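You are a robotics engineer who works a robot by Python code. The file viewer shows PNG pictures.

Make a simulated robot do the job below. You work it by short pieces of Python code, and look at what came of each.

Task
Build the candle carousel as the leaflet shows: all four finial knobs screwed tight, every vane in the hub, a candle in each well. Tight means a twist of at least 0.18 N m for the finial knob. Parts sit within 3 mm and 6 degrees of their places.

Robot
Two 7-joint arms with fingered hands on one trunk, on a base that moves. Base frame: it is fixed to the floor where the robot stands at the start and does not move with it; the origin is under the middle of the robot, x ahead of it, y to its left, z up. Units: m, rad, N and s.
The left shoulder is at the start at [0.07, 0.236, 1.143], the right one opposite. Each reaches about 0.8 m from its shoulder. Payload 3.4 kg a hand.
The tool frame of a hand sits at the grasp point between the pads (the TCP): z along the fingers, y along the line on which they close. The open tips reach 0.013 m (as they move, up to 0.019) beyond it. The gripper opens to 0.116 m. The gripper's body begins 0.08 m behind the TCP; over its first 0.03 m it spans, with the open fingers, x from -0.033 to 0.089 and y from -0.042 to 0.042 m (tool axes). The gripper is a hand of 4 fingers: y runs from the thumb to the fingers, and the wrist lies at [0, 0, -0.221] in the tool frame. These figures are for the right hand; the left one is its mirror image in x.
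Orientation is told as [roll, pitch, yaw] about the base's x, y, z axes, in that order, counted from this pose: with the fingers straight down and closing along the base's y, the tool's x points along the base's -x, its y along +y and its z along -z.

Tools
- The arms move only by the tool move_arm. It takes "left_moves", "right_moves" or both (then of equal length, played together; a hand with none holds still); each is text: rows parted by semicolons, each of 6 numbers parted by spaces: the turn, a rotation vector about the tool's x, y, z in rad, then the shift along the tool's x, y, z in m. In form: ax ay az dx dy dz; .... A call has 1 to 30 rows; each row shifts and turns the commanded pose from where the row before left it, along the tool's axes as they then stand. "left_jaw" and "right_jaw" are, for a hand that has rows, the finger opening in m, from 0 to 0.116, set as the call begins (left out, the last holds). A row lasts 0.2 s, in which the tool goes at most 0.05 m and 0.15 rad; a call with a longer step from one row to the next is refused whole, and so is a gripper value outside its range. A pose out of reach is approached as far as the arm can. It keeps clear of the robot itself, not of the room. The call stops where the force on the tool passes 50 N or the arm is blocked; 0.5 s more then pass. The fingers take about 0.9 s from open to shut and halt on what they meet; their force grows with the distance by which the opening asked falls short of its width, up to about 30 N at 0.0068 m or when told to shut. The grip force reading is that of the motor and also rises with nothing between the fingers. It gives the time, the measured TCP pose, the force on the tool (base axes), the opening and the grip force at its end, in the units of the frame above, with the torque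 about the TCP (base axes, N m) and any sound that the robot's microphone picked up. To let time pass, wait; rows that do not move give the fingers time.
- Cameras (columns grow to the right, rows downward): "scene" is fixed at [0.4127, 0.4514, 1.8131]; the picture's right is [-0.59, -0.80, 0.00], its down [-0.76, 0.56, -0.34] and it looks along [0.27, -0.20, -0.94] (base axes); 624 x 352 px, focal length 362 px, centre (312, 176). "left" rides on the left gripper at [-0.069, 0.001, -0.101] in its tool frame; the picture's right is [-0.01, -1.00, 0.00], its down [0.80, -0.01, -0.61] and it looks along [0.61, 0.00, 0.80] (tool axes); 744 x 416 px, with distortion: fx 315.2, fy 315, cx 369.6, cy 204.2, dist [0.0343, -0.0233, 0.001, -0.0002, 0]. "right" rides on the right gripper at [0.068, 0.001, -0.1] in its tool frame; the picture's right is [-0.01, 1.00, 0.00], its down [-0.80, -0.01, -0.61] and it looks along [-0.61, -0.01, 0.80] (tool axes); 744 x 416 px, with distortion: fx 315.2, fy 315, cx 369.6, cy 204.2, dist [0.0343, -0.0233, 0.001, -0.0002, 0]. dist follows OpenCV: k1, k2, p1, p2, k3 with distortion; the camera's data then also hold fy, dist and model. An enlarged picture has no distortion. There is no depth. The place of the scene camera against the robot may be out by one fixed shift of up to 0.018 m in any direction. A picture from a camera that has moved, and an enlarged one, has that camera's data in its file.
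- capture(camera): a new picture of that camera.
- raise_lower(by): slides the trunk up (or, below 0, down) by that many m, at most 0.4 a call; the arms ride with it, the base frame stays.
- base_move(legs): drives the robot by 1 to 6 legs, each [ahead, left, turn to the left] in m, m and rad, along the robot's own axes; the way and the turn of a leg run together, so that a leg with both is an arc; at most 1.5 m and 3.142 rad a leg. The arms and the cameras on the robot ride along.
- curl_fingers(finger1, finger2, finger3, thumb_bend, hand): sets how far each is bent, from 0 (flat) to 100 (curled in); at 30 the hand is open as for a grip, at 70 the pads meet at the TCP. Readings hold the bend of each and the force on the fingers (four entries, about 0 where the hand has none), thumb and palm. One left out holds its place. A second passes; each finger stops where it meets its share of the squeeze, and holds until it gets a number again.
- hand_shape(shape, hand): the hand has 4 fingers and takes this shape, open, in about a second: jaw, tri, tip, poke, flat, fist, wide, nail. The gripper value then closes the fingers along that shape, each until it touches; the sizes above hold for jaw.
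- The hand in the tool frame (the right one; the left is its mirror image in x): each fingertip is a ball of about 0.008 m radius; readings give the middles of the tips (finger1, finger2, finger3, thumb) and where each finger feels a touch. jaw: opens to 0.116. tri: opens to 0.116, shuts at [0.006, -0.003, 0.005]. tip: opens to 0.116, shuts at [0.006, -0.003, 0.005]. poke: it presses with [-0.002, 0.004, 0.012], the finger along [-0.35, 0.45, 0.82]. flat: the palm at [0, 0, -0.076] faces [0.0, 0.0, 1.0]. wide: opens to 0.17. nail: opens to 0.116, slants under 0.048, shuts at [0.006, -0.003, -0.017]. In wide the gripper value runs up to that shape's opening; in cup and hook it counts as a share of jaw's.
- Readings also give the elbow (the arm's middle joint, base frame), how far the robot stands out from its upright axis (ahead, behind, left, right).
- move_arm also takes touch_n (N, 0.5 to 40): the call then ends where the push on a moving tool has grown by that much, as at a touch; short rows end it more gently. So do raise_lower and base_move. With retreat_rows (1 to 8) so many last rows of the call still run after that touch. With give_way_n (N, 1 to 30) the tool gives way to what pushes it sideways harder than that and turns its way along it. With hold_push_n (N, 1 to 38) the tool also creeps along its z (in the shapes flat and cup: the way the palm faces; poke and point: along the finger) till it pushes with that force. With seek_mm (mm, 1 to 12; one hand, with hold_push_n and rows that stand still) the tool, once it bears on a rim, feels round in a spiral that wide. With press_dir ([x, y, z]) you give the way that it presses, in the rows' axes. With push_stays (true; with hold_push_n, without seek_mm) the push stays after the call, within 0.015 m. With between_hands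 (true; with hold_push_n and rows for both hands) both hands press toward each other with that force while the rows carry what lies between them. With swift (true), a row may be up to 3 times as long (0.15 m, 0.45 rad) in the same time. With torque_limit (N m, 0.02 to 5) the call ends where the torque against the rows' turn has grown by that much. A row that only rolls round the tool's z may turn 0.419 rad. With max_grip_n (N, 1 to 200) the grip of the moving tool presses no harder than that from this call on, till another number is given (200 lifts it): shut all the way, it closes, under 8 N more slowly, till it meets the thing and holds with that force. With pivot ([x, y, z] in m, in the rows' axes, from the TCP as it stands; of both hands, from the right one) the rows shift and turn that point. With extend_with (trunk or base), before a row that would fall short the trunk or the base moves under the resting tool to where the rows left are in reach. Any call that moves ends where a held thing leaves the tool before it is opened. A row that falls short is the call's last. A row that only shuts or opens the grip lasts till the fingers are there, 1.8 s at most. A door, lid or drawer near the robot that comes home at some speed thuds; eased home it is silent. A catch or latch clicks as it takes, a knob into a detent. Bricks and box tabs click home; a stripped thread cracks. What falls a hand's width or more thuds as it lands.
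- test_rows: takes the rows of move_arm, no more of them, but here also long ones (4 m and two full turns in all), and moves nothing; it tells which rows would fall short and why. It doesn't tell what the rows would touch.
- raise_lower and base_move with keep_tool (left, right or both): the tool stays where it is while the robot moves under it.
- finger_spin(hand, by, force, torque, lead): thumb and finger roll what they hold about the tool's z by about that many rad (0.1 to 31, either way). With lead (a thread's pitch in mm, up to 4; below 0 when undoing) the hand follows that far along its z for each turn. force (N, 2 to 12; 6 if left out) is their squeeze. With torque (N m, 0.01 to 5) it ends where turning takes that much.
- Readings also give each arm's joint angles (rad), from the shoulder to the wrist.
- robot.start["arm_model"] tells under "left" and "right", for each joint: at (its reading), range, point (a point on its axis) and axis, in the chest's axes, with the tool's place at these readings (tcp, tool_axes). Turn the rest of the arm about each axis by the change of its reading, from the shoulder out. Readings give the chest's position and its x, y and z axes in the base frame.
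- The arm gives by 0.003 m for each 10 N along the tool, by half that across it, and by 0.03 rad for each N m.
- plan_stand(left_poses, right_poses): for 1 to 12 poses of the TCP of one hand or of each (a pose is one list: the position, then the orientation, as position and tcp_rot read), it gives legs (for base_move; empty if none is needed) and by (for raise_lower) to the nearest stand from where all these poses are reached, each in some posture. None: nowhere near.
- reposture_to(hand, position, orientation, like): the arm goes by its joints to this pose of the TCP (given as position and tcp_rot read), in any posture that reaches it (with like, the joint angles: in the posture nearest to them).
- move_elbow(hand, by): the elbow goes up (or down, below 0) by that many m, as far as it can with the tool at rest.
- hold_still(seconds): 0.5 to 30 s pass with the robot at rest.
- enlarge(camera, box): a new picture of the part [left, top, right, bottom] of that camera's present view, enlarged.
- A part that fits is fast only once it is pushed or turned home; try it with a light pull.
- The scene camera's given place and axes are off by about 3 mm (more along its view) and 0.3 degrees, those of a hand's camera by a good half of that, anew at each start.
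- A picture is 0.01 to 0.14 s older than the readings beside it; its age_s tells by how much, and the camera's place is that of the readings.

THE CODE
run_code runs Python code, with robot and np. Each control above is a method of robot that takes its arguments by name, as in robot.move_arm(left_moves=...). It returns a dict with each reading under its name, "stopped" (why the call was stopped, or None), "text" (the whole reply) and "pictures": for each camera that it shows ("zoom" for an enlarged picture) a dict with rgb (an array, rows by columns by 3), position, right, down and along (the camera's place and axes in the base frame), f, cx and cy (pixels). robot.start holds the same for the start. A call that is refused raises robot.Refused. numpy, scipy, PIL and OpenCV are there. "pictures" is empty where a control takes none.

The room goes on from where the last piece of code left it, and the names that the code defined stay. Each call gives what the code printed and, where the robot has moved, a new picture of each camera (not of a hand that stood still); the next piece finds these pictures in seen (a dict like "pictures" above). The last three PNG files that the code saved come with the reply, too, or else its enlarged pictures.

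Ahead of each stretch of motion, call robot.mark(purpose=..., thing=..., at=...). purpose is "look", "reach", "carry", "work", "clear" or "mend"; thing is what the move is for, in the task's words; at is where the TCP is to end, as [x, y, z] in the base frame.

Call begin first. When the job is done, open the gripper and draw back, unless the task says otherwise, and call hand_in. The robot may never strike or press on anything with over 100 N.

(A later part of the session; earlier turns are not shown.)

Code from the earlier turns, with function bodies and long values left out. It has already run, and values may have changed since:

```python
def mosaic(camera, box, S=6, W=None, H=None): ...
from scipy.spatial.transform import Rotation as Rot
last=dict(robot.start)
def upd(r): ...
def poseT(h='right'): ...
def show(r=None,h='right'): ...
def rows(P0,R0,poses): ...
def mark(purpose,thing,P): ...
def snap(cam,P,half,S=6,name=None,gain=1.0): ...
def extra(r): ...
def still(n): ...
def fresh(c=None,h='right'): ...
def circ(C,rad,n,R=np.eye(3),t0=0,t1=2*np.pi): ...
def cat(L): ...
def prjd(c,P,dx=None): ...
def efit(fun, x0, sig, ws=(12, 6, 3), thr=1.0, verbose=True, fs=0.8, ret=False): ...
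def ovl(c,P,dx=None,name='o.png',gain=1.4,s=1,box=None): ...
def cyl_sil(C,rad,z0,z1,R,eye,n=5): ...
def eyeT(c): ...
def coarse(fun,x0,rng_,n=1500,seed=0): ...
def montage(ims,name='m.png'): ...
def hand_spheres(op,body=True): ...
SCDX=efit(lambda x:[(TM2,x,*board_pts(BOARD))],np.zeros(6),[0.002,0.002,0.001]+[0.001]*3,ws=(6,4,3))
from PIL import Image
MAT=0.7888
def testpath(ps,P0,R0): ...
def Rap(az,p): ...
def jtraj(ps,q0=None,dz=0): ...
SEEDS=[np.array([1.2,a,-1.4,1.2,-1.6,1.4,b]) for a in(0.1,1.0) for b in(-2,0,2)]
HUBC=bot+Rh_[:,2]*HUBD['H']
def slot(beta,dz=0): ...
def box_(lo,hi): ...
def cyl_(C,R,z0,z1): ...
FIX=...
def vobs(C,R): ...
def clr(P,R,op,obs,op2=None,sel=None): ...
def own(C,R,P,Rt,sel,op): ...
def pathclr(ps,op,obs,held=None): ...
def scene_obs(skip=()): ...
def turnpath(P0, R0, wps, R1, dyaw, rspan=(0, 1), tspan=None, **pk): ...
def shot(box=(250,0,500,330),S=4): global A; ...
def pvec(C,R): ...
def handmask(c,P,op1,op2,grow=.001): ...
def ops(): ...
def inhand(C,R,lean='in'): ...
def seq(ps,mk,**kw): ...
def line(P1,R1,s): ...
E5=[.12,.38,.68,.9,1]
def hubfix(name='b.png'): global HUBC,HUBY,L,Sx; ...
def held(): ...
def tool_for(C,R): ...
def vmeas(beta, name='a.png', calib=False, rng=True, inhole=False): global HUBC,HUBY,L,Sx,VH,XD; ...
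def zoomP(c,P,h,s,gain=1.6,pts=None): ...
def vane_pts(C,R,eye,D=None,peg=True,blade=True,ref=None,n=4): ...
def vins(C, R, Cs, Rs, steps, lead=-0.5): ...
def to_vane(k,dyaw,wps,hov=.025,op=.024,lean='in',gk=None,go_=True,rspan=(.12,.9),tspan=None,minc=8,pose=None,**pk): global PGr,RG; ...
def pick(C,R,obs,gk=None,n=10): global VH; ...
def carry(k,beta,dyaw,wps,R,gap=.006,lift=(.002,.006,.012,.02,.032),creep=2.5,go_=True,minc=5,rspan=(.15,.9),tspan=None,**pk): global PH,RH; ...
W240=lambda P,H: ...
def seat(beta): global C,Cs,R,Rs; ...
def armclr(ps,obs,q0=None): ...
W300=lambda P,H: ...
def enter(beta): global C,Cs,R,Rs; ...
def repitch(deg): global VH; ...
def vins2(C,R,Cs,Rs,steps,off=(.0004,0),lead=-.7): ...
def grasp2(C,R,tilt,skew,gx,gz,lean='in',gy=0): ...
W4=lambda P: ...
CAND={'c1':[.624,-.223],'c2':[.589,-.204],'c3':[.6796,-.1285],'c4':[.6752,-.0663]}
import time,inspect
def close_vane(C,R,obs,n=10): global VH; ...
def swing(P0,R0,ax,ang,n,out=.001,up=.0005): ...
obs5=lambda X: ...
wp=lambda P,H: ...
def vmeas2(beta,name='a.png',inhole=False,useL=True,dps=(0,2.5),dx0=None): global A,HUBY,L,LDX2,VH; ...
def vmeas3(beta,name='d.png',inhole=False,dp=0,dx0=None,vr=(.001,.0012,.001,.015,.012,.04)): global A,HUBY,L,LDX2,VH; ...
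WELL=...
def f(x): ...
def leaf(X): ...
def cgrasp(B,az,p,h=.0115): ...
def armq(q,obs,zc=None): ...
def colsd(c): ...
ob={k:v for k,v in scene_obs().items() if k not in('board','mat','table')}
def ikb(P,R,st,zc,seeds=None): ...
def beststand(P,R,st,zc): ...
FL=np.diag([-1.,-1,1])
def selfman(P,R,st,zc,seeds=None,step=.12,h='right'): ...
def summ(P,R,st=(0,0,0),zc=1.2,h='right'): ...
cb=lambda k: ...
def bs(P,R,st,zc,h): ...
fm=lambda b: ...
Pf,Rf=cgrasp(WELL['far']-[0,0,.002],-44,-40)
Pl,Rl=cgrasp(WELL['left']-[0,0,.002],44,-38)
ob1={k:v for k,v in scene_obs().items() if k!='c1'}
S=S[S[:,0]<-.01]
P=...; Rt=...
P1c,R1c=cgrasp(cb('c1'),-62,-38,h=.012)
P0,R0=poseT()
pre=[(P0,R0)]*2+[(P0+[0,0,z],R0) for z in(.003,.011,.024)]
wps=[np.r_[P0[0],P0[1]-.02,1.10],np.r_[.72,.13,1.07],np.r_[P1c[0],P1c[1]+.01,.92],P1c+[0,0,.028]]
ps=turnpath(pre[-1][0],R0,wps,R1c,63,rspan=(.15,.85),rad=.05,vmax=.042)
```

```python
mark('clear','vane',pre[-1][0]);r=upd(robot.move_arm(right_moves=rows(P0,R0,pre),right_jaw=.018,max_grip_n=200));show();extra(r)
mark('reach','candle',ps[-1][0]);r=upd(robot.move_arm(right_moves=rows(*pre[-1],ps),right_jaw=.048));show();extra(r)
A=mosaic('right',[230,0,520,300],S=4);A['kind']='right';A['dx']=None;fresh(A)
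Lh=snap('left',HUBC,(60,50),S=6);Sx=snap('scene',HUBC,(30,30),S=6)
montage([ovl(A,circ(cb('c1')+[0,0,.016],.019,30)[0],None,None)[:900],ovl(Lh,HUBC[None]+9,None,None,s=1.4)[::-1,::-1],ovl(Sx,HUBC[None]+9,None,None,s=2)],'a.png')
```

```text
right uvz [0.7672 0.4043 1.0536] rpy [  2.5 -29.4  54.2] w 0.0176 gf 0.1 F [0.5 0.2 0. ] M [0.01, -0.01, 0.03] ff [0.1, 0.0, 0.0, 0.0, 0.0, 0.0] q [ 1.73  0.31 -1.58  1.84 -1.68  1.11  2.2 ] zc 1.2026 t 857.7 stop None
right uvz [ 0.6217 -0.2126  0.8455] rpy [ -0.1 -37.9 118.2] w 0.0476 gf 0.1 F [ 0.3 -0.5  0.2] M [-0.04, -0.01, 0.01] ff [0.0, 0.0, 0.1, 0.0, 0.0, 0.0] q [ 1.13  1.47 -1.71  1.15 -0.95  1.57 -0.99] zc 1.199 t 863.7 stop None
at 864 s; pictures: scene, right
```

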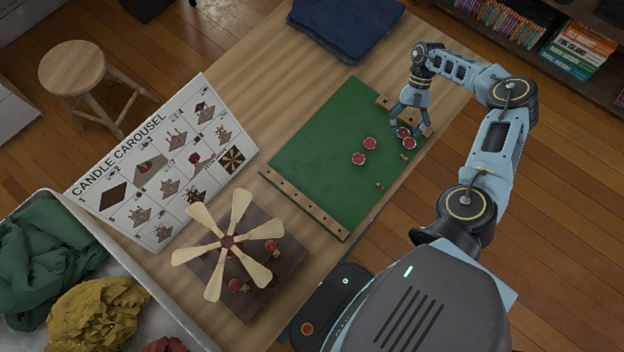

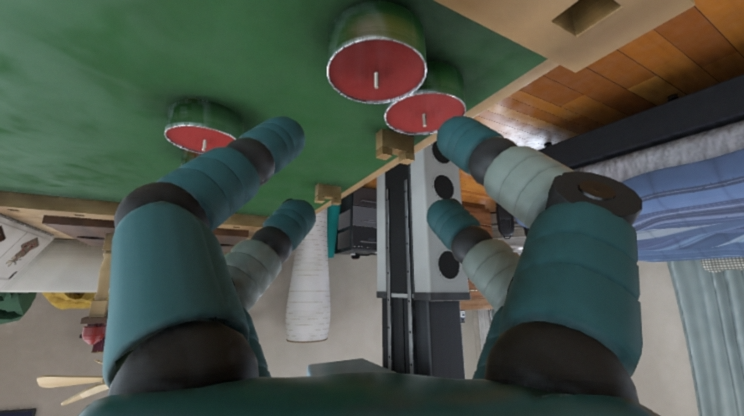

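View /workdir/runs/start0/a.png

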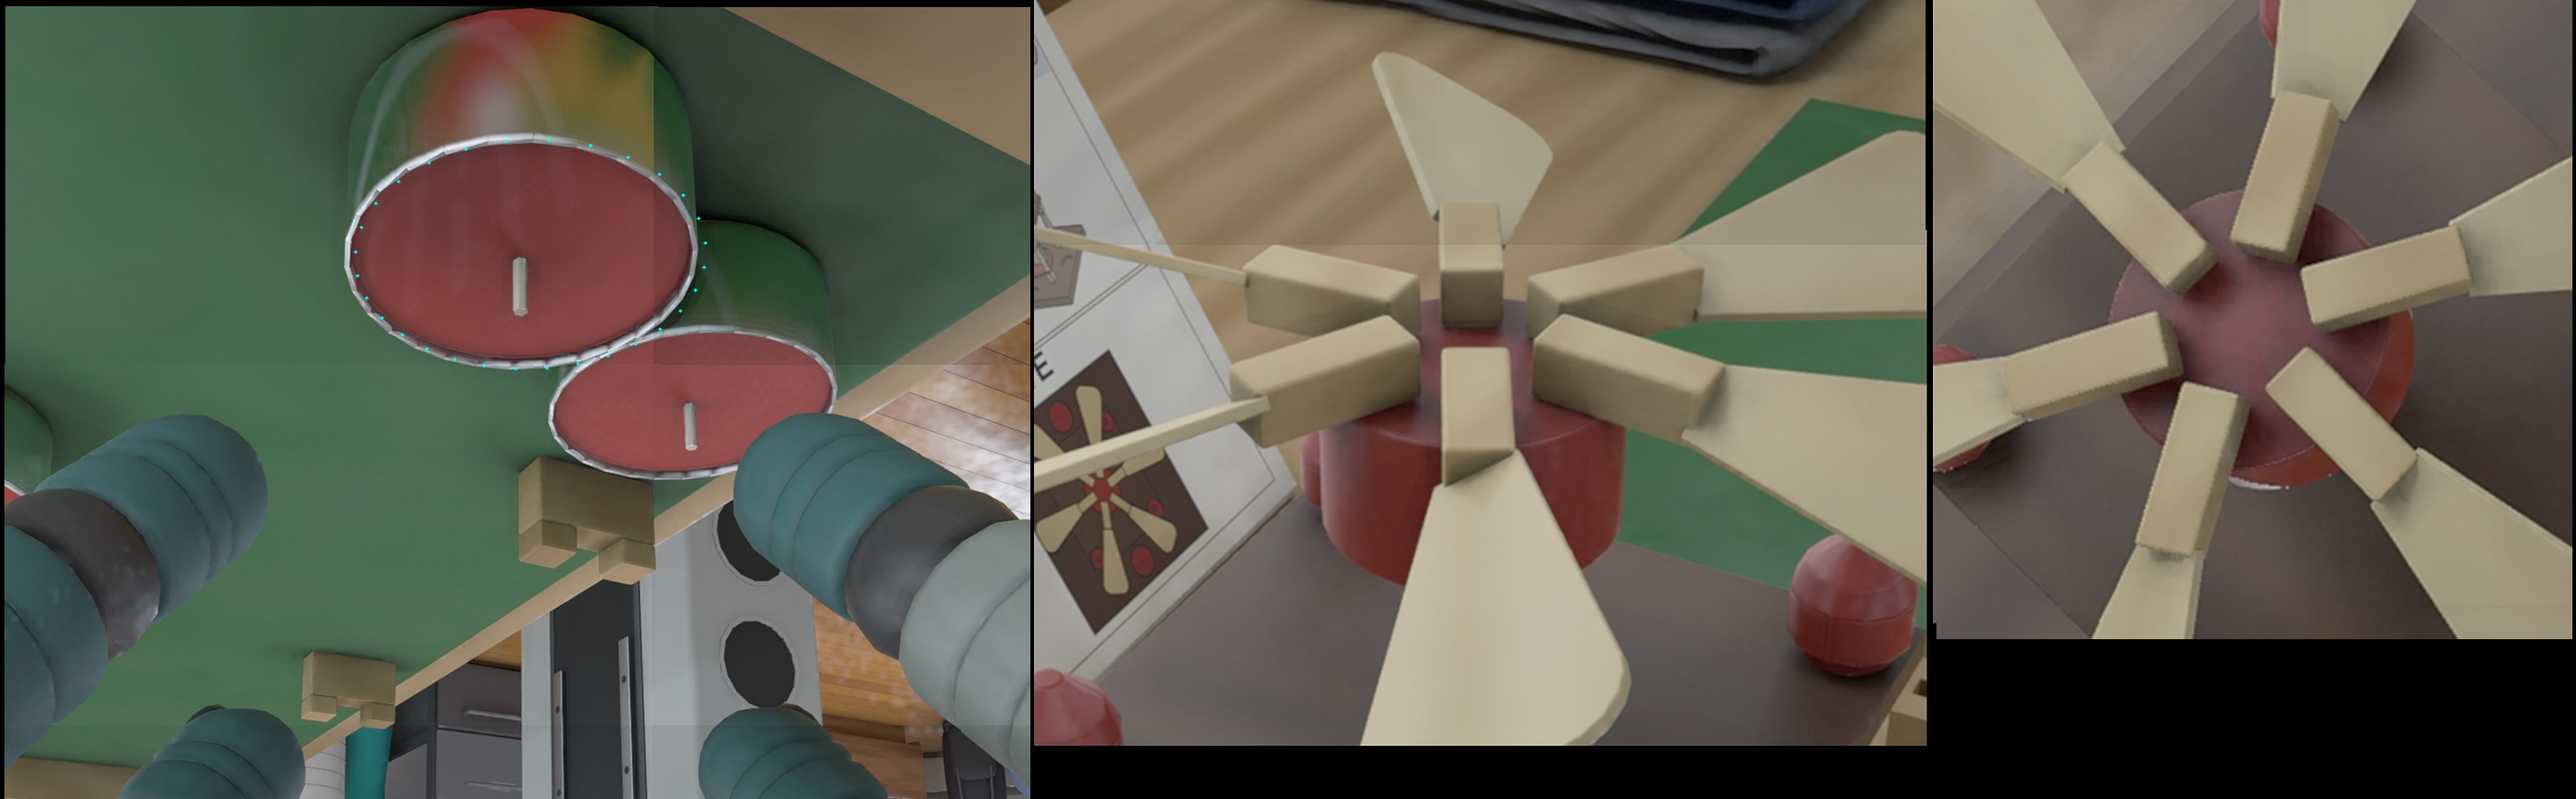

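```python
CD=dict(R=.0189,h=.0156,Rw=.0178,zw=.0155,Rb=.0184,wk=.022)
def cand_pts(B,Rc,e,D=None,n=48,parts='rwbsk'):
    D=D or CD;el=Rc.T@(e-B);a=np.arctan2(el[1],el[0]);b=np.arccos(D['Rb']/np.linalg.norm(el[:2]));Z=Rc[:,2];Ls=[]
    if 'r' in parts: Ls.append(circ(B+Z*D['h'],D['R'],n*2//3,Rc,a+b*.9,a+2*np.pi-b*.9))
    if 'w' in parts: Ls.append(circ(B+Z*D['zw'],D['Rw'],n//2,Rc,a-1.7,a+1.7))
    if 'b' in parts: Ls.append(circ(B,D['Rb'],n//2,Rc,a-b*.92,a+b*.92))
    if 's' in parts: Ls.append(cyl_sil(B,D['Rb'],.002,.013,Rc,e,6))
    if 'k' in parts: Ls.append(cyl_sil(B,.00075,.0165,.0205,Rc,e,3))
    return cat(Ls)
e=eyeT(A);B=cb('c1');I3=np.eye(3)
def f(x):
    D=dict(CD,Rw=x[3],zw=x[4],Rb=x[5],h=x[6]);P,T=cand_pts(B+x[:3],I3,e,D);return [(A,None,P,T)]
x0=np.array([0,0,0,CD['Rw'],CD['zw'],CD['Rb'],CD['h']])
x=coarse(f,x0,(.003,.003,.002,0,0,0,0),n=1200);x,sd=efit(f,x,[.003,.003,.002,.001,.001,.001,.001],ws=(8,5,3,2),ret=True);print(x*1000,sd*1000)
Image.fromarray(ovl(A,f(x)[0][2],None,None,s=2,box=[330,0,900,480])).save('b.png')
```

```text
efit n 92 inl 66 med 0.43
[ 0.2954  1.6623 -1.473  18.7904 16.4322 18.297  15.8188] [0.2324 0.4121 0.4366 0.0987 0.1469 0.1076 0.1895]
at 864 s; pictures: b.png
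```

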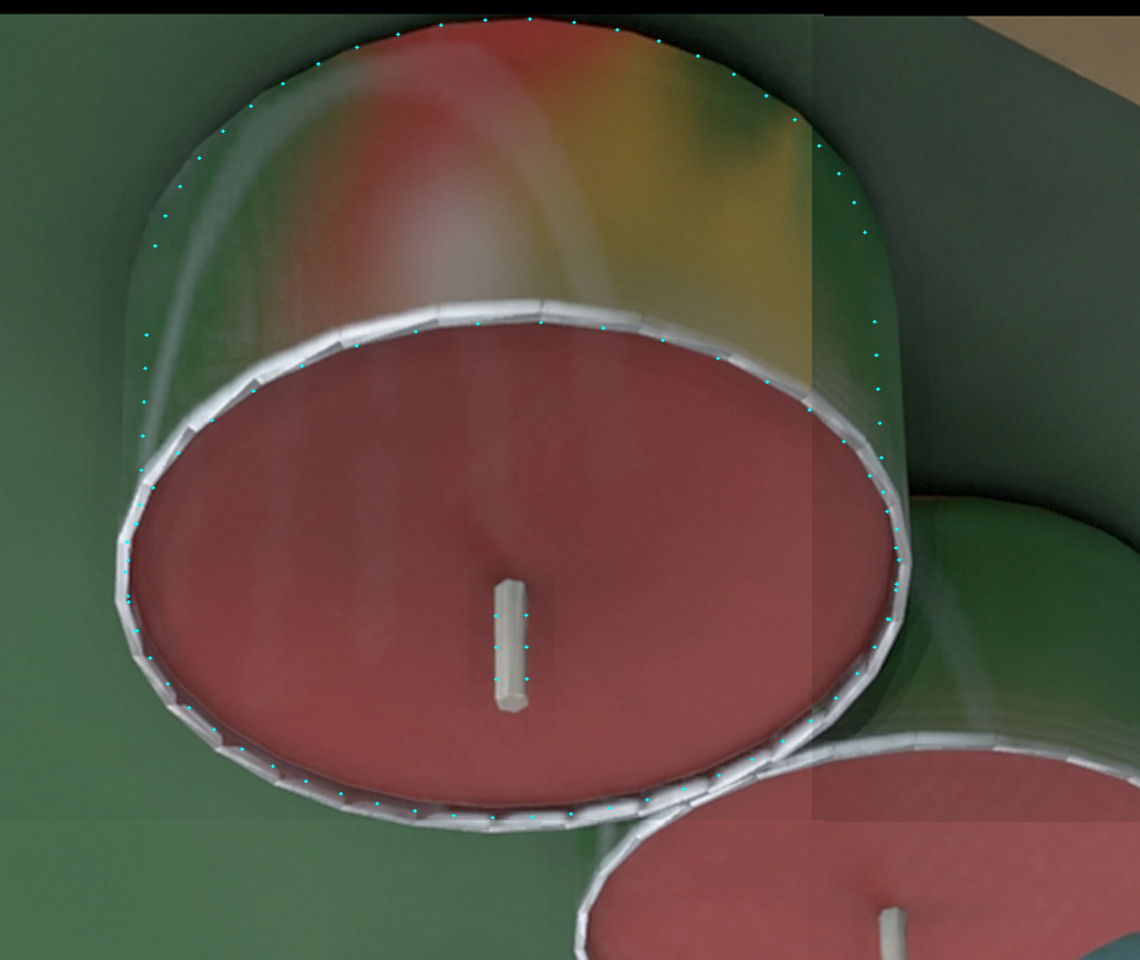

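```python
CD=dict(R=.0191,h=.0157,Rw=.0183,zw=.016,Rb=.019,wk=.022)
def f(x):
    D=dict(CD,Rw=x[3],zw=x[4],R=x[5],h=x[6]);P,T=cand_pts(B+x[:3],I3,e,D);return [(A,None,P,T)]
Bc=B+x[:3];ray=(Bc+[0,0,.012]-e);d0=-ray*.02+x[:3];print(d0)
x0=np.r_[d0,CD['Rw'],CD['zw'],CD['R'],CD['h']]
x=coarse(f,x0,(.001,.001,.001,0,0,0,0),n=1200);x,sd=efit(f,x,[.003,.003,.002,.001,.001,.0003,.001],ws=(4,3,2),ret=True,thr=.5);print(x*1000,sd*1000)
Image.fromarray(ovl(A,f(x)[0][2],None,None,s=2,box=[330,0,900,480])).save('b.png')
```

```text
[ 0.0013 -0.0002  0.0002]
efit n 89 inl 78 med 0.3
[ 1.2855 -0.169   1.0918 18.4243 15.4301 19.0334 15.3933] [0.1219 0.2122 0.2895 0.0668 0.1403 0.0712 0.1429]
at 864 s; pictures: b.png
```

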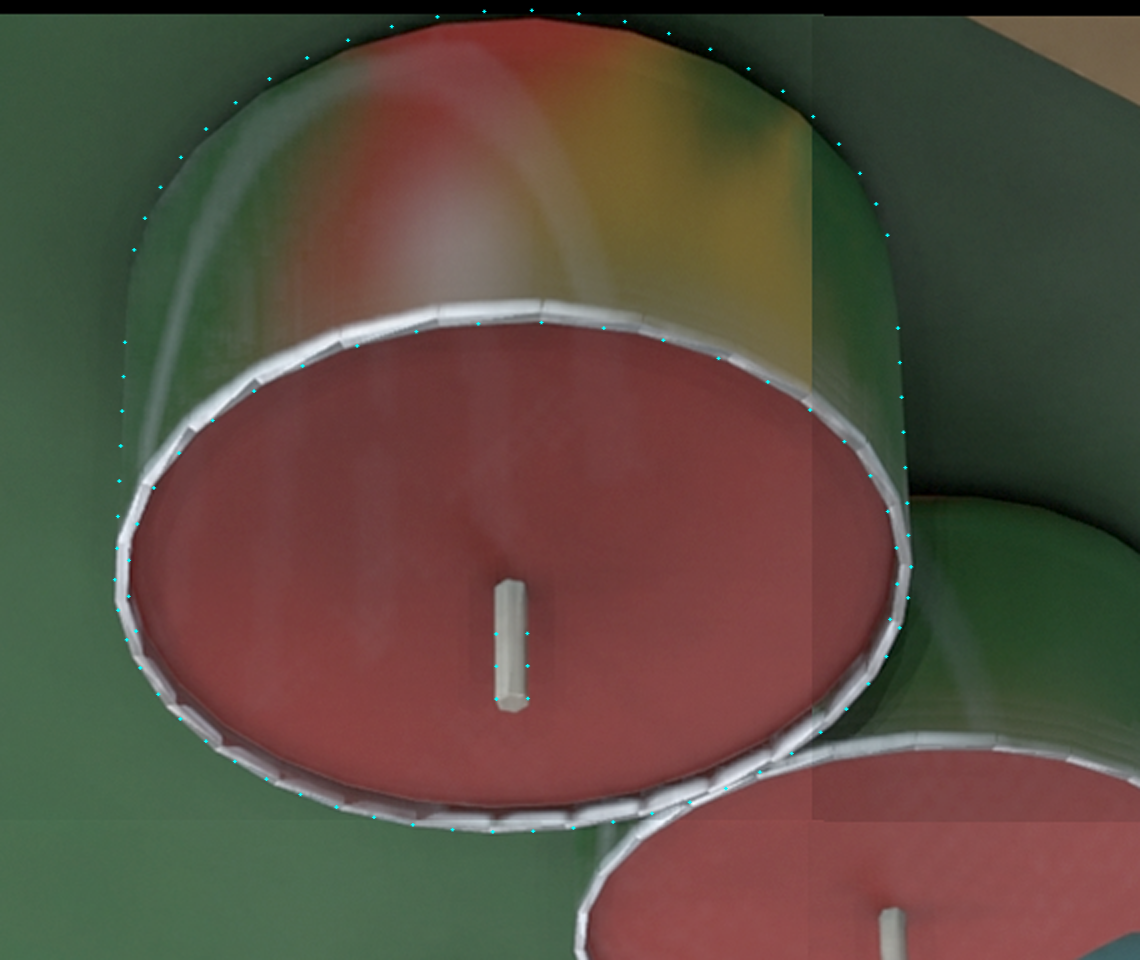

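```python
Sc=snap('scene',[.675,-.10,.8],(22,22),S=6);Sc['dx']=SCDX
from scipy.ndimage import map_coordinates
def radial(c,C,rs,dx,a0=0,a1=2*np.pi):
    an=np.linspace(a0,a1,90);out=[]
    for rr in rs:
        uv=prjd(c,C+rr*np.c_[np.cos(an),np.sin(an),0*an],dx);out.append([map_coordinates(c['rgb'][...,k].astype(float),[uv[:,1],uv[:,0]],order=1).mean() for k in range(3)])
    return np.array(out)
rs=np.arange(.0170,.0212,.0002)
for k in('c3','c4'):
    Ct=np.r_[CAND[k],MAT+.015];ff=lambda x:[(Sc,SCDX,*circ(Ct+[x[0],x[1],0],x[2],60))]
    xx=coarse(ff,[0,0,.0184],(.002,.002,0),n=300);xx=efit(ff,xx,[.002,.002,.001],ws=(3,2));print(k,Ct[:2]+xx[:2],xx[2]*1000)
    pr=radial(Sc,Ct+[xx[0],xx[1],0],rs,SCDX);print(np.c_[rs*1000,pr].round(1).T)
Image.fromarray(ovl(Sc,ff(xx)[0][2],SCDX,None,s=4)).save('b.png')
```

```text
efit n 60 inl 45 med 0.45
c3 [ 0.6795 -0.129 ] 18.743644694733277
[[ 17.   17.2  17.4  17.6  17.8  18.   18.2  18.4  18.6  18.8  19.   19.2  19.4  19.6  19.8  20.   20.2  20.4  20.6  20.8  21. ]
 [ 97.1  97.9 100.4 103.7 106.  105.4 101.3  95.5  88.4  82.4  78.2  74.6  69.4  62.3  52.7  43.2  35.3  30.3  28.2  27.5  27.5]
 [ 44.3  48.9  56.1  64.6  72.6  78.   80.1  80.3  79.1  78.6  79.3  80.   78.3  73.9  66.5  58.5  51.7  47.5  45.9  45.5  45.7]
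 [ 44.2  48.9  56.3  64.9  72.9  78.2  80.   79.7  77.6  76.2  75.8  75.2  72.1  66.4  57.5  48.2  40.3  35.   32.7  31.6  31.4]]
efit n 60 inl 48 med 0.32
c4 [ 0.6753 -0.067 ] 18.719263795591587
[[ 17.   17.2  17.4  17.6  17.8  18.   18.2  18.4  18.6  18.8  19.   19.2  19.4  19.6  19.8  20.   20.2  20.4  20.6  20.8  21. ]
 [ 97.2  98.5 101.3 105.3 107.4 105.4  99.5  91.1  82.9  76.6  73.8  72.9  70.2  62.4  52.1  42.5  34.6  29.3  27.2  26.7  27. ]
 [ 44.8  49.8  57.1  66.1  73.6  77.5  77.4  75.   72.7  72.2  74.4  78.   79.   73.9  65.7  57.6  50.7  46.2  44.5  44.4  44.8]
 [ 44.7  49.8  57.3  66.4  73.9  77.6  77.2  74.1  71.1  69.5  70.5  72.9  72.6  66.1  56.7  47.2  39.3  33.8  31.4  30.8  30.9]]
at 864 s; pictures: b.png
```

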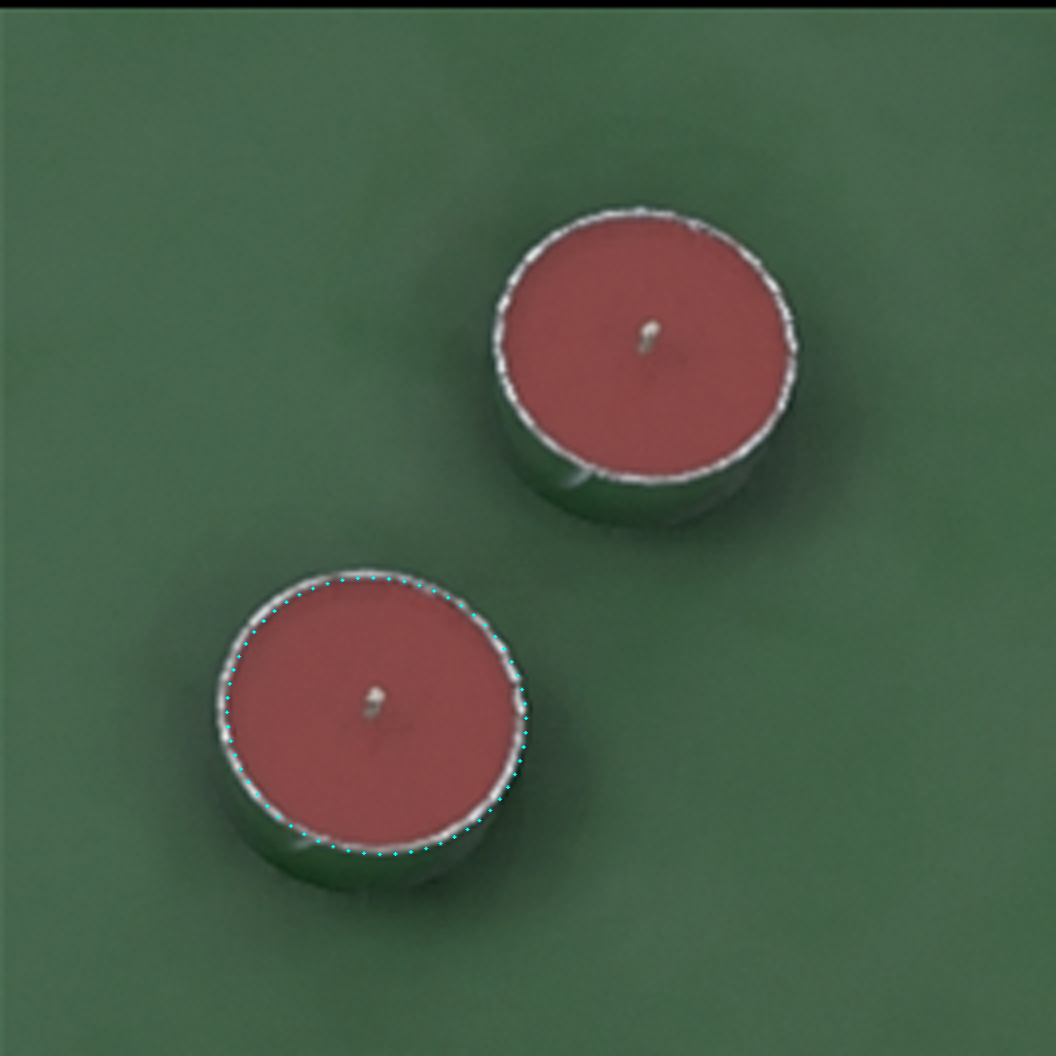

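```python
CD=dict(R=.01903,h=.0149,Rw=.01842,zw=.01495,Rb=.01895,wk=.022)
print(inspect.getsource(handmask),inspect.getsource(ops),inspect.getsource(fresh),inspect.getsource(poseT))
def candcam(c,B,Rc,rng=(.002,.002,.002,0,0),sig=(.003,.003,.003,.05,.05),name='a.png',ws=(5,3,2),mask=None,parts='rwbsk',n=1500):
    e=eyeT(c)
    def mk(B0,R0):
        P,T=cand_pts(B0,R0,e,parts=parts,n=64);m=~(mask or (lambda P:handmask(c,P,*ops(),grow=.001)))(P);Pl,Tl=(P[m]-B0)@R0,T[m]@R0;Z=np.array([0,0,.011])
        def g(x):
            Rr=Rot.from_rotvec([x[3],x[4],0]).as_matrix()@R0;return B0+x[:3]+(R0-Rr)@Z,Rr
        def f(x):
            Bx,Rr=g(x);return [(c,None,Bx+Pl@Rr.T,Tl@Rr.T)]
        return f,g
    if rng is not None:
        f,g=mk(B,Rc);B,Rc=g(coarse(f,np.zeros(5),rng,n=n))
    f,g=mk(B,Rc);x,sd=efit(f,np.zeros(5),sig,ws=ws,ret=True,thr=.6);B,Rc=g(x);print('candle',B.round(4),'axis',Rc[:,2].round(3),'sd',(sd*1000).round(2))
    if name: Image.fromarray(ovl(c,f(x)[0][2],None,None)[:1000]).save(name)
    return B,Rc
def cinhand(B,Rc,h='right'):
    P0,R0=poseT(h) if h=='left' else poseT()
    if h=='left': R0=R0@FL
    G=P0+R0@[.019,.0005,.0045];f_=np.cross(R0[:,1],Rc[:,2]);f_/=np.linalg.norm(f_);f_*=np.sign(f_@R0[:,2]);d=G-B
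    print('pinch - candle axis mm: forward %.2f side %.2f height %.2f'%(d@f_*1000,d@R0[:,1]*1000,d@Rc[:,2]*1000),'tilt %.1f roll %.1f'%(np.degrees(np.arccos(-R0[:,2]@Rc[:,2])),np.degrees(np.arcsin(R0[:,1]@Rc[:,2]))))
    return R0.T@(B-P0),R0.T@Rc
B,Rc=candcam(A,cb('c1')+[.0013,-.0002,.0016],I3,rng=None,sig=(.003,.003,.003,.005,.005),name=None)
Pg,Rg=cgrasp(B,-62,-38,h=.011);seq(line(Pg,Rg,E5),('reach','candle'))
shot((230,0,520,300));B,Rc=candcam(A,B,Rc,rng=(.0025,.0025,.0025,0,0),sig=(.003,.003,.003,.008,.008));cinhand(B,Rc)
```

```text
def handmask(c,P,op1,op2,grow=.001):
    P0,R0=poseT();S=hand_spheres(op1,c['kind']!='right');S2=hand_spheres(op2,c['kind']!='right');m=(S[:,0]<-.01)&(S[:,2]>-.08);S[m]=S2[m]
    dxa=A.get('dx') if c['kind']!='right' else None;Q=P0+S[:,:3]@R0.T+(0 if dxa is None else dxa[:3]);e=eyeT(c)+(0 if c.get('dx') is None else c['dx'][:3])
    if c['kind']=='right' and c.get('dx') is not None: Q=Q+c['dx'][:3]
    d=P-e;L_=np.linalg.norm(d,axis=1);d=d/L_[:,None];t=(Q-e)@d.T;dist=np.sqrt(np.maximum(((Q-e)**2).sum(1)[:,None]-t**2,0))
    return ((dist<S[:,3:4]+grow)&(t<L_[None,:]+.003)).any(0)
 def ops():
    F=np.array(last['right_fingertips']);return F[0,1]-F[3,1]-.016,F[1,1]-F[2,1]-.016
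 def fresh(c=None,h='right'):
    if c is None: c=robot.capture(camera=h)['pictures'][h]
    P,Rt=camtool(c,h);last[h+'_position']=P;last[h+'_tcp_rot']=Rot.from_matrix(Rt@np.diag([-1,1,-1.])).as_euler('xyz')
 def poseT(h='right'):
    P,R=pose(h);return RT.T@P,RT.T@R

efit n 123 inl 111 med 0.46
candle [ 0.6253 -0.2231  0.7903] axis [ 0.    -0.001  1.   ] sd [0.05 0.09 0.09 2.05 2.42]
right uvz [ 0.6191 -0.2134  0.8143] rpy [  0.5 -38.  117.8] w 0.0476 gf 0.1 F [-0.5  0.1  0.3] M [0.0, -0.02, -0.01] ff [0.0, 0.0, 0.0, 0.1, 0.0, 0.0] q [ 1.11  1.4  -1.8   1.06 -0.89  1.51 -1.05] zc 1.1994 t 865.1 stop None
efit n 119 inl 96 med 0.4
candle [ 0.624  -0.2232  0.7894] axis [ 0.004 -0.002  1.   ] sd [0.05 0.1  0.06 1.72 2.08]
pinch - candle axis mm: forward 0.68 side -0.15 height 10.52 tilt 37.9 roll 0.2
at 865 s; pictures: scene, right, a.png
```

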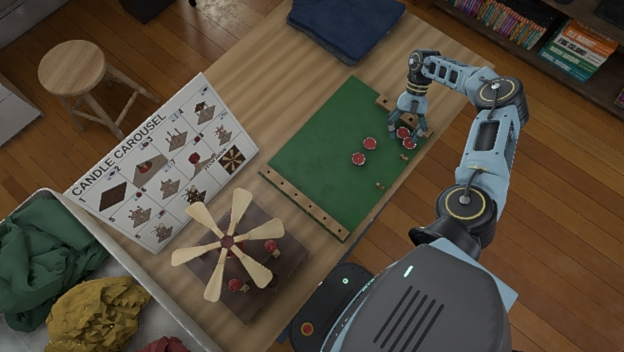

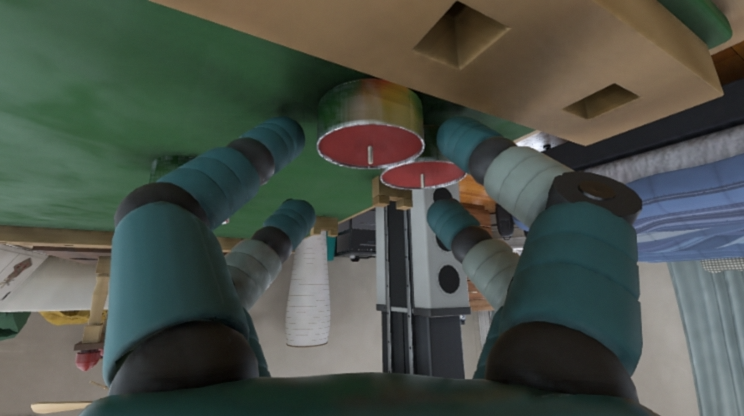

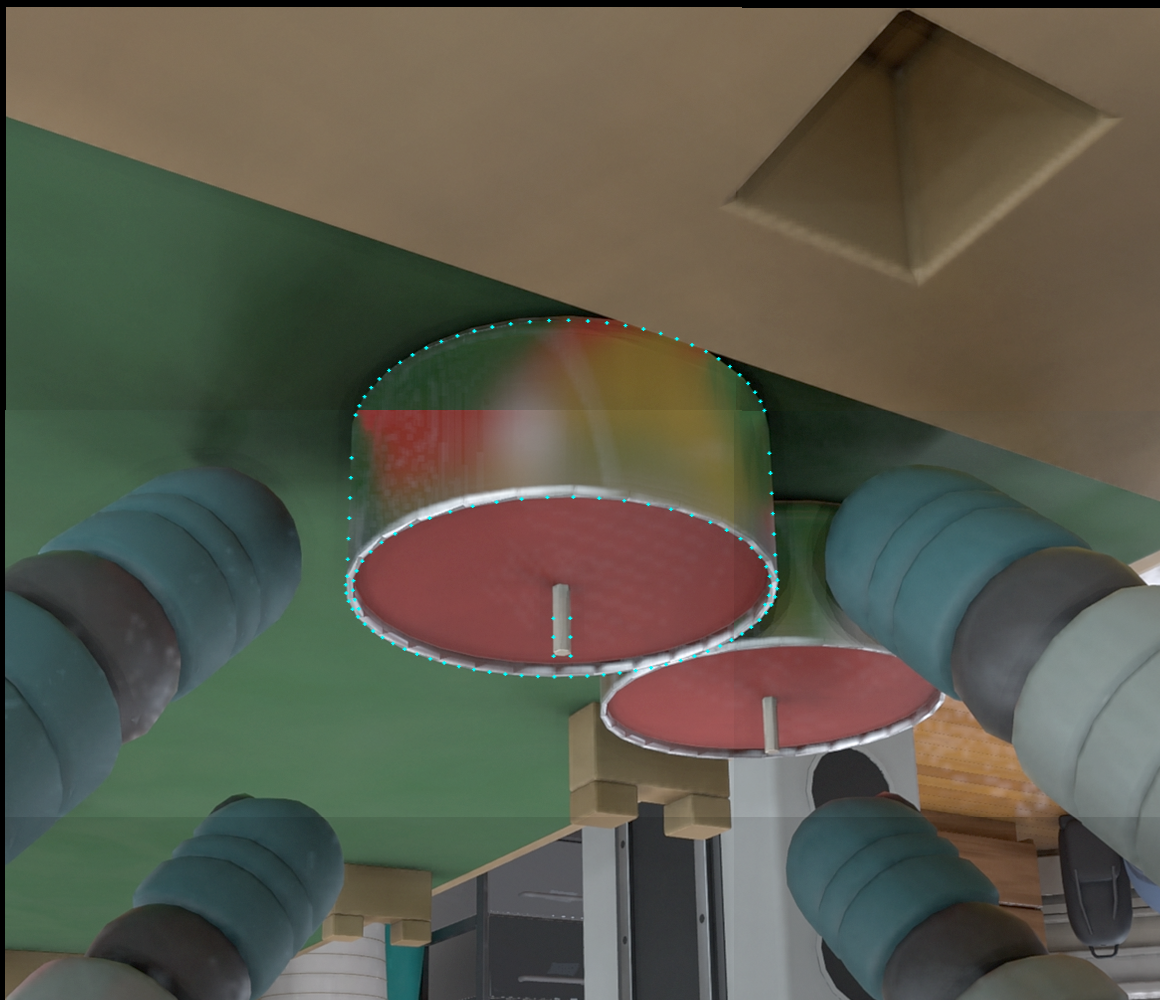

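```python
P0,R0=poseT();mark('reach','candle',P0);r=upd(robot.move_arm(right_moves=still(4),right_jaw=0,max_grip_n=6))
for i in range(3):
    if last['right_finger forces'][0]>4: break
    r=upd(robot.hold_still(seconds=.5))
show();extra(r);print(last['right_fingertips'],last['right_bend'])
shot((230,0,520,300));B,Rc=candcam(A,B,Rc,rng=(.002,.002,.001,.03,.03));CH=cinhand(B,Rc)
```

```text
right uvz [ 0.6188 -0.2133  0.8143] rpy [  0.5 -37.9 117.6] w 0.0205 gf 5.9 F [0.5 0.1 0.5] M [0.0, 0.0, -0.01] ff [4.2, 0.0, 0.1, 0.1, 4.1, 0.0] q [ 1.11  1.4  -1.8   1.06 -0.89  1.51 -1.05] zc 1.1994 t 867.7 stop None
  >> right_mean force: [0.41, 0.36, 0.08]
  >> right_touch: [[0.0194, 0.021, 0.0038], -, -, [0.019, -0.0165, 0.0041]]
[[0.0188, 0.0255, 0.0049], [-0.0188, 0.0071, 0.0049], [-0.0191, -0.0048, 0.0048], [0.0187, -0.0234, 0.0037]] [57.0, 70.0, 71.0, 59.0]
efit n 95 inl 79 med 0.44
candle [ 0.6227 -0.2249  0.7897] axis [-0.008 -0.012  1.   ] sd [0.06 0.13 0.08 1.94 2.45]
pinch - candle axis mm: forward 1.75 side -1.84 height 10.08 tilt 37.7 roll 1.1
at 868 s; pictures: scene, right, a.png
```

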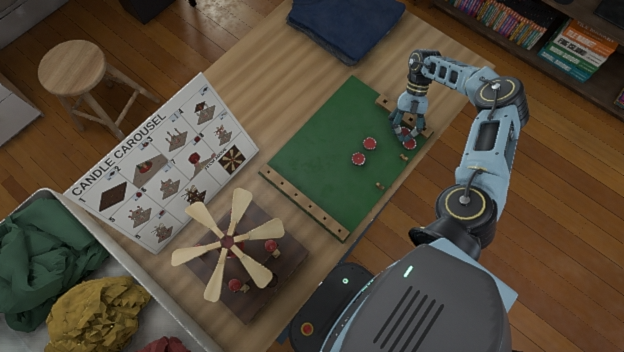

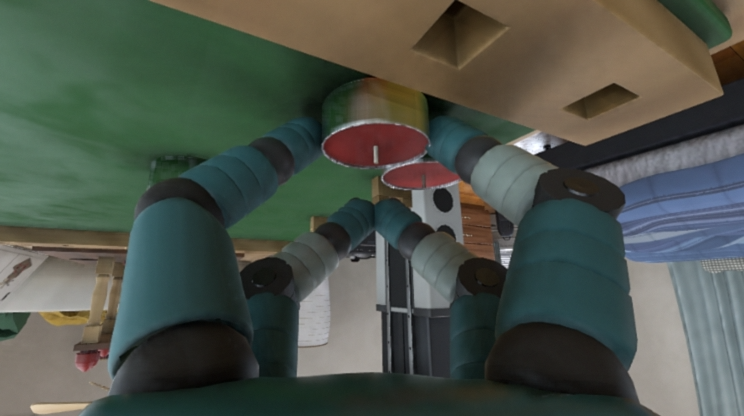

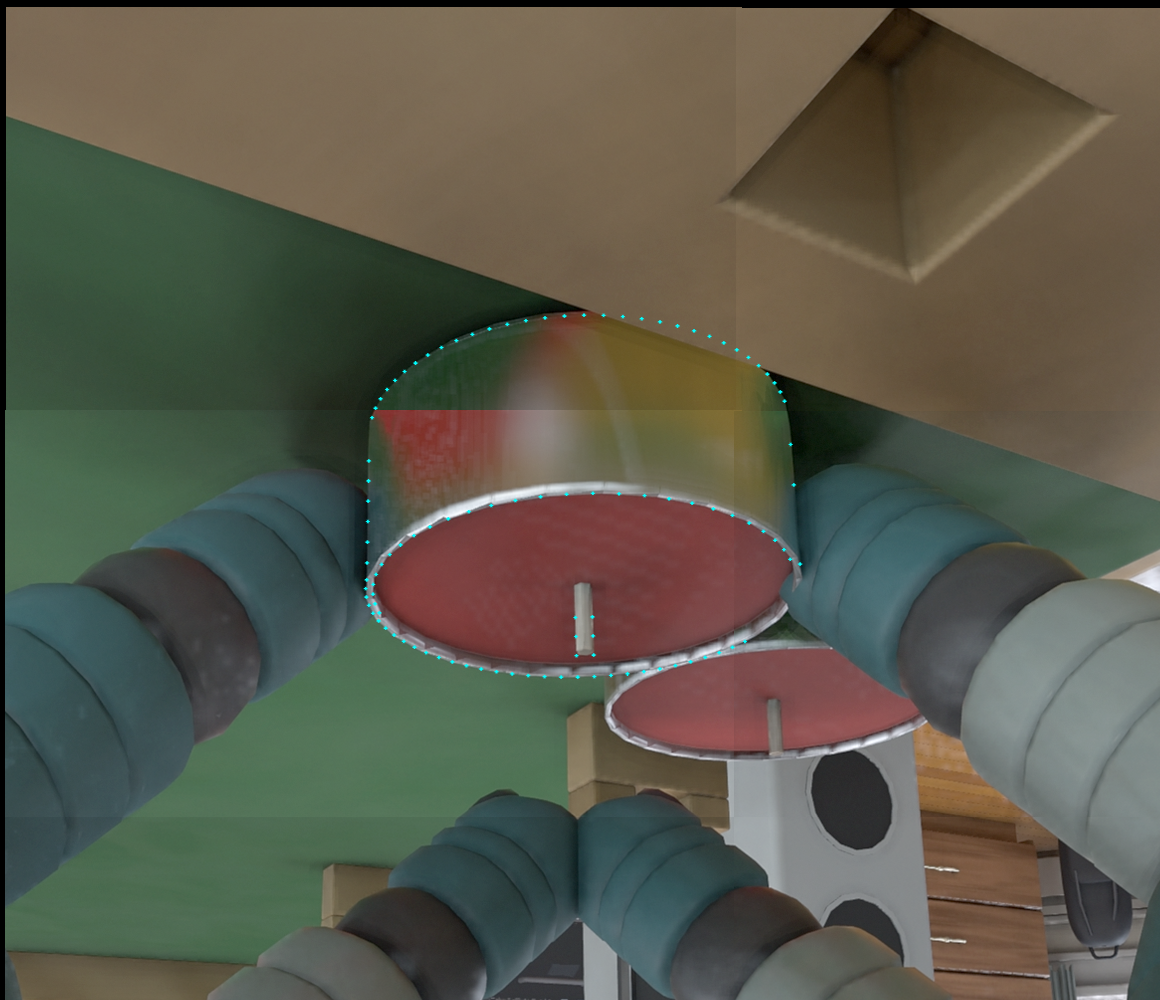

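```python
r=upd(robot.hold_still(seconds=1.0));show();extra(r);print(last['right_fingertips'])
shot((230,0,520,300));B,Rc=candcam(A,B,Rc,rng=None,name=None);CH=cinhand(B,Rc)
```

```text
right uvz [ 0.6188 -0.2133  0.8142] rpy [  0.5 -38.  117.7] w 0.0204 gf 6.2 F [-0.4 -0.3  0.6] M [0.0, 0.01, -0.02] ff [5.2, 0.1, 0.0, 0.0, 5.1, 0.0] q [ 1.11  1.4  -1.8   1.06 -0.89  1.51 -1.05] zc 1.1994 t 868.7 stop None
  >> right_mean force: [-0.15, -0.03, -0.37]
  >> right_touch: [[0.019, 0.0203, 0.0037], -, -, [0.0195, -0.0173, 0.0043]]
[[0.0189, 0.0264, 0.0045], [-0.0188, 0.0071, 0.0049], [-0.0191, -0.0048, 0.0048], [0.0187, -0.0234, 0.0037]]
efit n 96 inl 76 med 0.45
candle [ 0.6229 -0.225   0.7897] axis [-0.002 -0.008  1.   ] sd [0.06 0.12 0.08 1.88 2.36]
pinch - candle axis mm: forward 1.92 side -1.68 height 10.00 tilt 37.7 roll 0.7
at 869 s; pictures: scene, 4482_zoom.png, 4483_zoom.png, 4484_zoom.png
```

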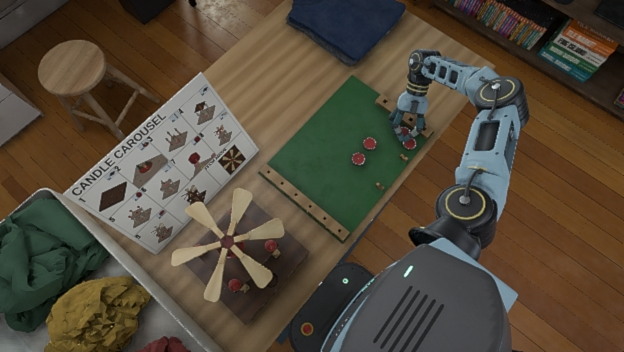

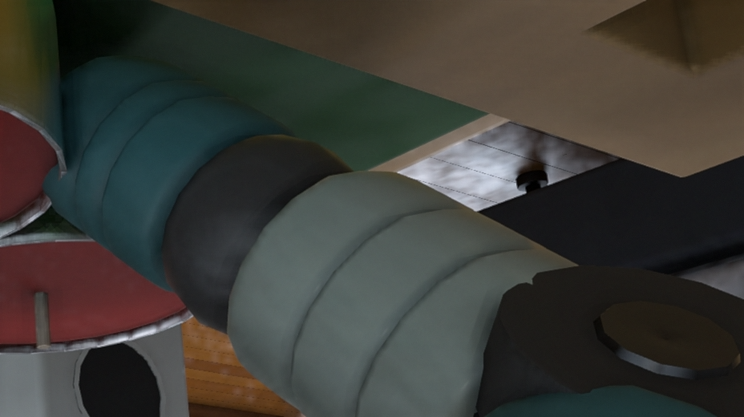

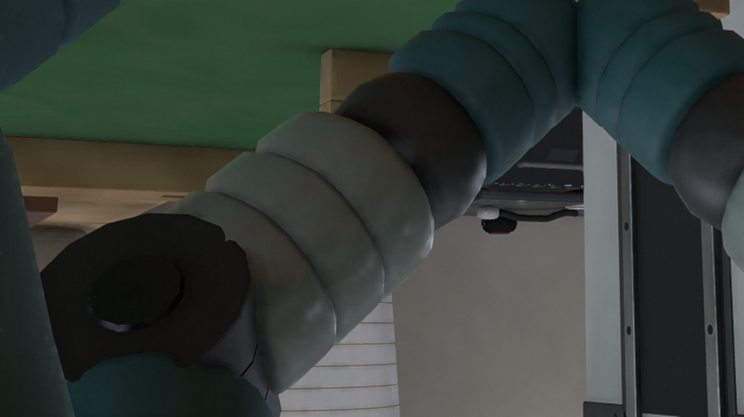

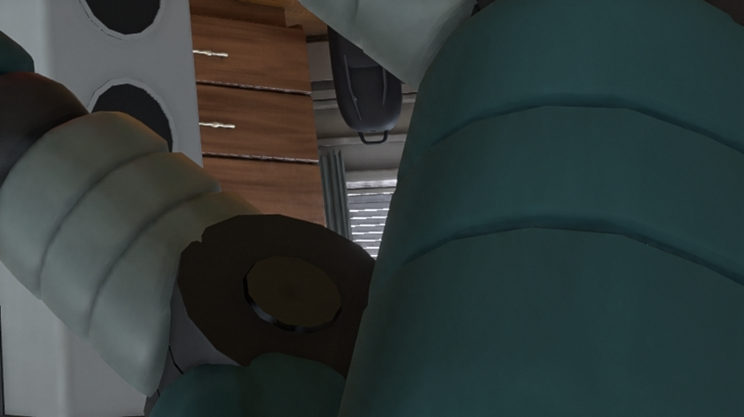

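```python
r=upd(robot.hold_still(seconds=2.0));show();extra(r);print(last['right_fingertips'])
shot((230,0,520,300));B,Rc=candcam(A,B,Rc,rng=None,name='a.png');CH=cinhand(B,Rc)
```

```text
right uvz [ 0.6187 -0.2134  0.8142] rpy [  0.5 -38.  117.7] w 0.0204 gf 5.6 F [0.5 0.2 0.2] M [-0.01, 0.02, -0.01] ff [5.2, 0.1, 0.0, 0.0, 5.0, 0.0] q [ 1.11  1.4  -1.8   1.06 -0.89  1.51 -1.05] zc 1.1994 t 870.7 stop None
  >> right_mean force: [0.0, 0.0, 0.04]
  >> right_touch: [[0.0192, 0.0204, 0.0043], -, -, [0.0198, -0.018, 0.0045]]
[[0.0189, 0.0264, 0.0045], [-0.0188, 0.0071, 0.0049], [-0.0191, -0.0048, 0.0048], [0.0187, -0.0234, 0.0037]]
efit n 95 inl 73 med 0.44
candle [ 0.623  -0.225   0.7897] axis [-0.002 -0.008  1.   ] sd [0.06 0.13 0.08 1.92 2.39]
pinch - candle axis mm: forward 1.93 side -1.68 height 10.00 tilt 37.7 roll 0.7
at 871 s; pictures: scene, a.png
```

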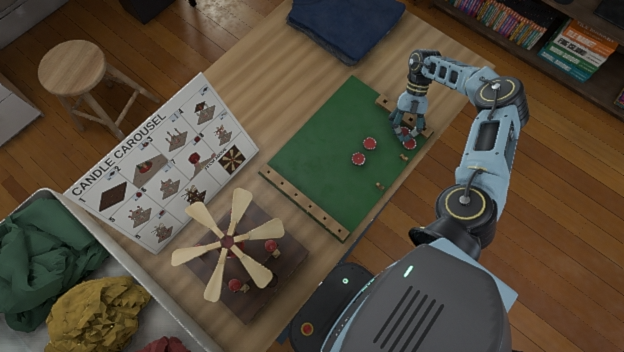

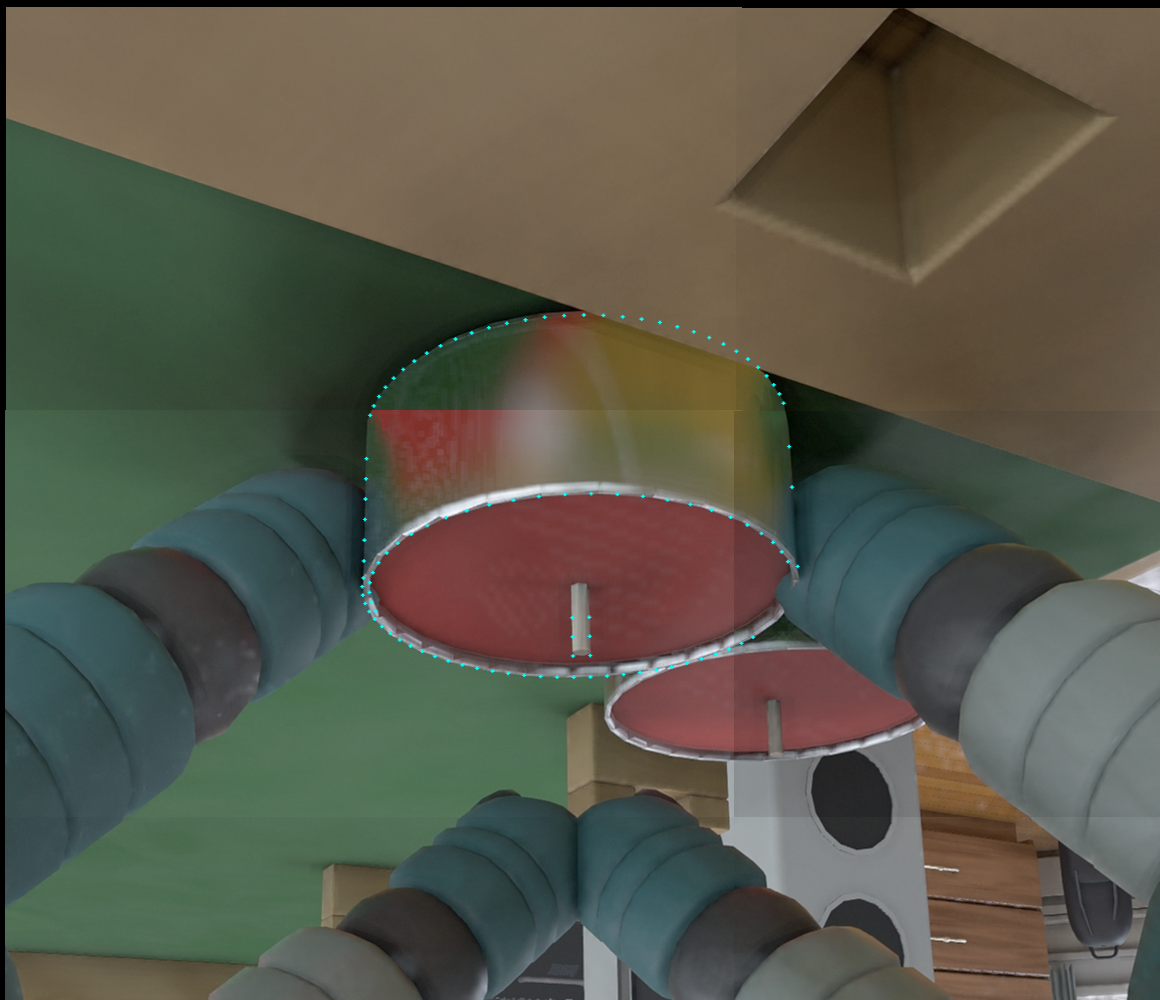

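```python
CPTS=np.array([[.019*np.cos(a),.019*np.sin(a),z] for a in np.linspace(0,6.283,16,endpoint=False) for z in(0,.015)])
def cheld(CH): return CH[0]+CPTS@CH[1].T
def ctool(Bw,lam,CH):
    # tool pose (right-hand convention) that holds the candle level with its foot at Bw, leaning toward lam
    zt=CH[1][:,2];R_=Rap(lam,-38);v=R_@zt;ax=np.cross(v,[0,0,1]);R_=Rot.from_rotvec(ax/max(np.linalg.norm(ax),1e-9)*np.arcsin(np.linalg.norm(ax))).as_matrix()@R_
    return Bw-R_@CH[0],R_
def pclr(ps,obs,CH,op=.035):
    out=[]
    for P,R_ in ps:
        d=clr(P,R_,op,obs,op2=0,sel=1);k=next(iter(d));X=P+cheld(CH)@R_.T;e={j:float(f(X).min())*1000 for j,f in obs.items()};j=min(e,key=e.get);out.append((k,round(d[k]),j,round(e[j])))
    return out
P0,R0=poseT();PH,RH=ctool(WELL['right']+[0,0,.008],-85,CH)
pre=[(P0+[0,0,z],R0) for z in(.002,.007,.015)]
ps=turnpath(pre[-1][0],R0,[P0+[.005,.005,.05],np.r_[PH[0]-.005,PH[1]-.06,P0[2]+.052],np.r_[PH[0],PH[1]-.002,PH[2]+.018],PH],RH,-23,rspan=(.1,.75),rad=.04,vmax=.04)
ob1=scene_obs();ob1.pop('c1')
print(len(ps),pclr(pre+ps,ob1,CH));print(testpath(pre+ps,P0,R0));print(np.array(jtraj(pre+ps))[::3].round(2));print(armclr(pre+ps,ob1))
```

```text
18 [('mat', 4, 'c2', 2), ('c2', 6, 'c2', 2), ('c2', 10, 'c2', 2), ('c2', 12, 'c2', 5), ('c2', 20, 'c2', 17), ('c2', 31, 'c2', 31), ('c2', 38, 'c2', 40), ('c3', 29, 'c3', 31), ('c4', 36, 'c3', 32), ('c4', 36, 'c4', 30), ('c4', 44, 'c4', 36), ('mat', 53, 'mat', 52), ('mat', 53, 'mat', 52), ('vrack', 46, 'vrack', 40), ('vrack', 38, 'vrack', 37), ('vrack', 40, 'vrack', 38), ('board', 44, 'board', 38), ('plate', 32, 'board', 32), ('col1', 18, 'board', 23), ('board', 13, 'board', 12), ('board', 8, 'board', 8)]
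every row is in reach
right fingertips at the last pose, as now bent (base frame): [[0.636, 0.415, 0.82], [0.645, 0.45, 0.842], [0.655, 0.454, 0.842], [0.682, 0.43, 0.82]]
[[ 1.12  1.4  -1.8   1.06 -0.9   1.51 -1.04  0.  ]
 [ 1.16  1.44 -1.78  1.12 -0.93  1.54 -1.    0.  ]
 [ 1.23  1.52 -1.73  1.38 -0.97  1.53 -0.78  0.  ]
 [ 1.24  1.51 -1.72  1.72 -0.98  1.27 -0.37  0.  ]
 [ 1.25  1.36 -1.73  1.92 -1.08  1.01  0.06  0.  ]
 [ 1.29  1.07 -1.75  1.96 -1.27  0.81  0.53  0.  ]
 [ 1.29  0.78 -1.78  1.84 -1.39  0.72  0.76  0.  ]]
((47, 'v300'), 0.44)
at 871 s; pictures: scene
```

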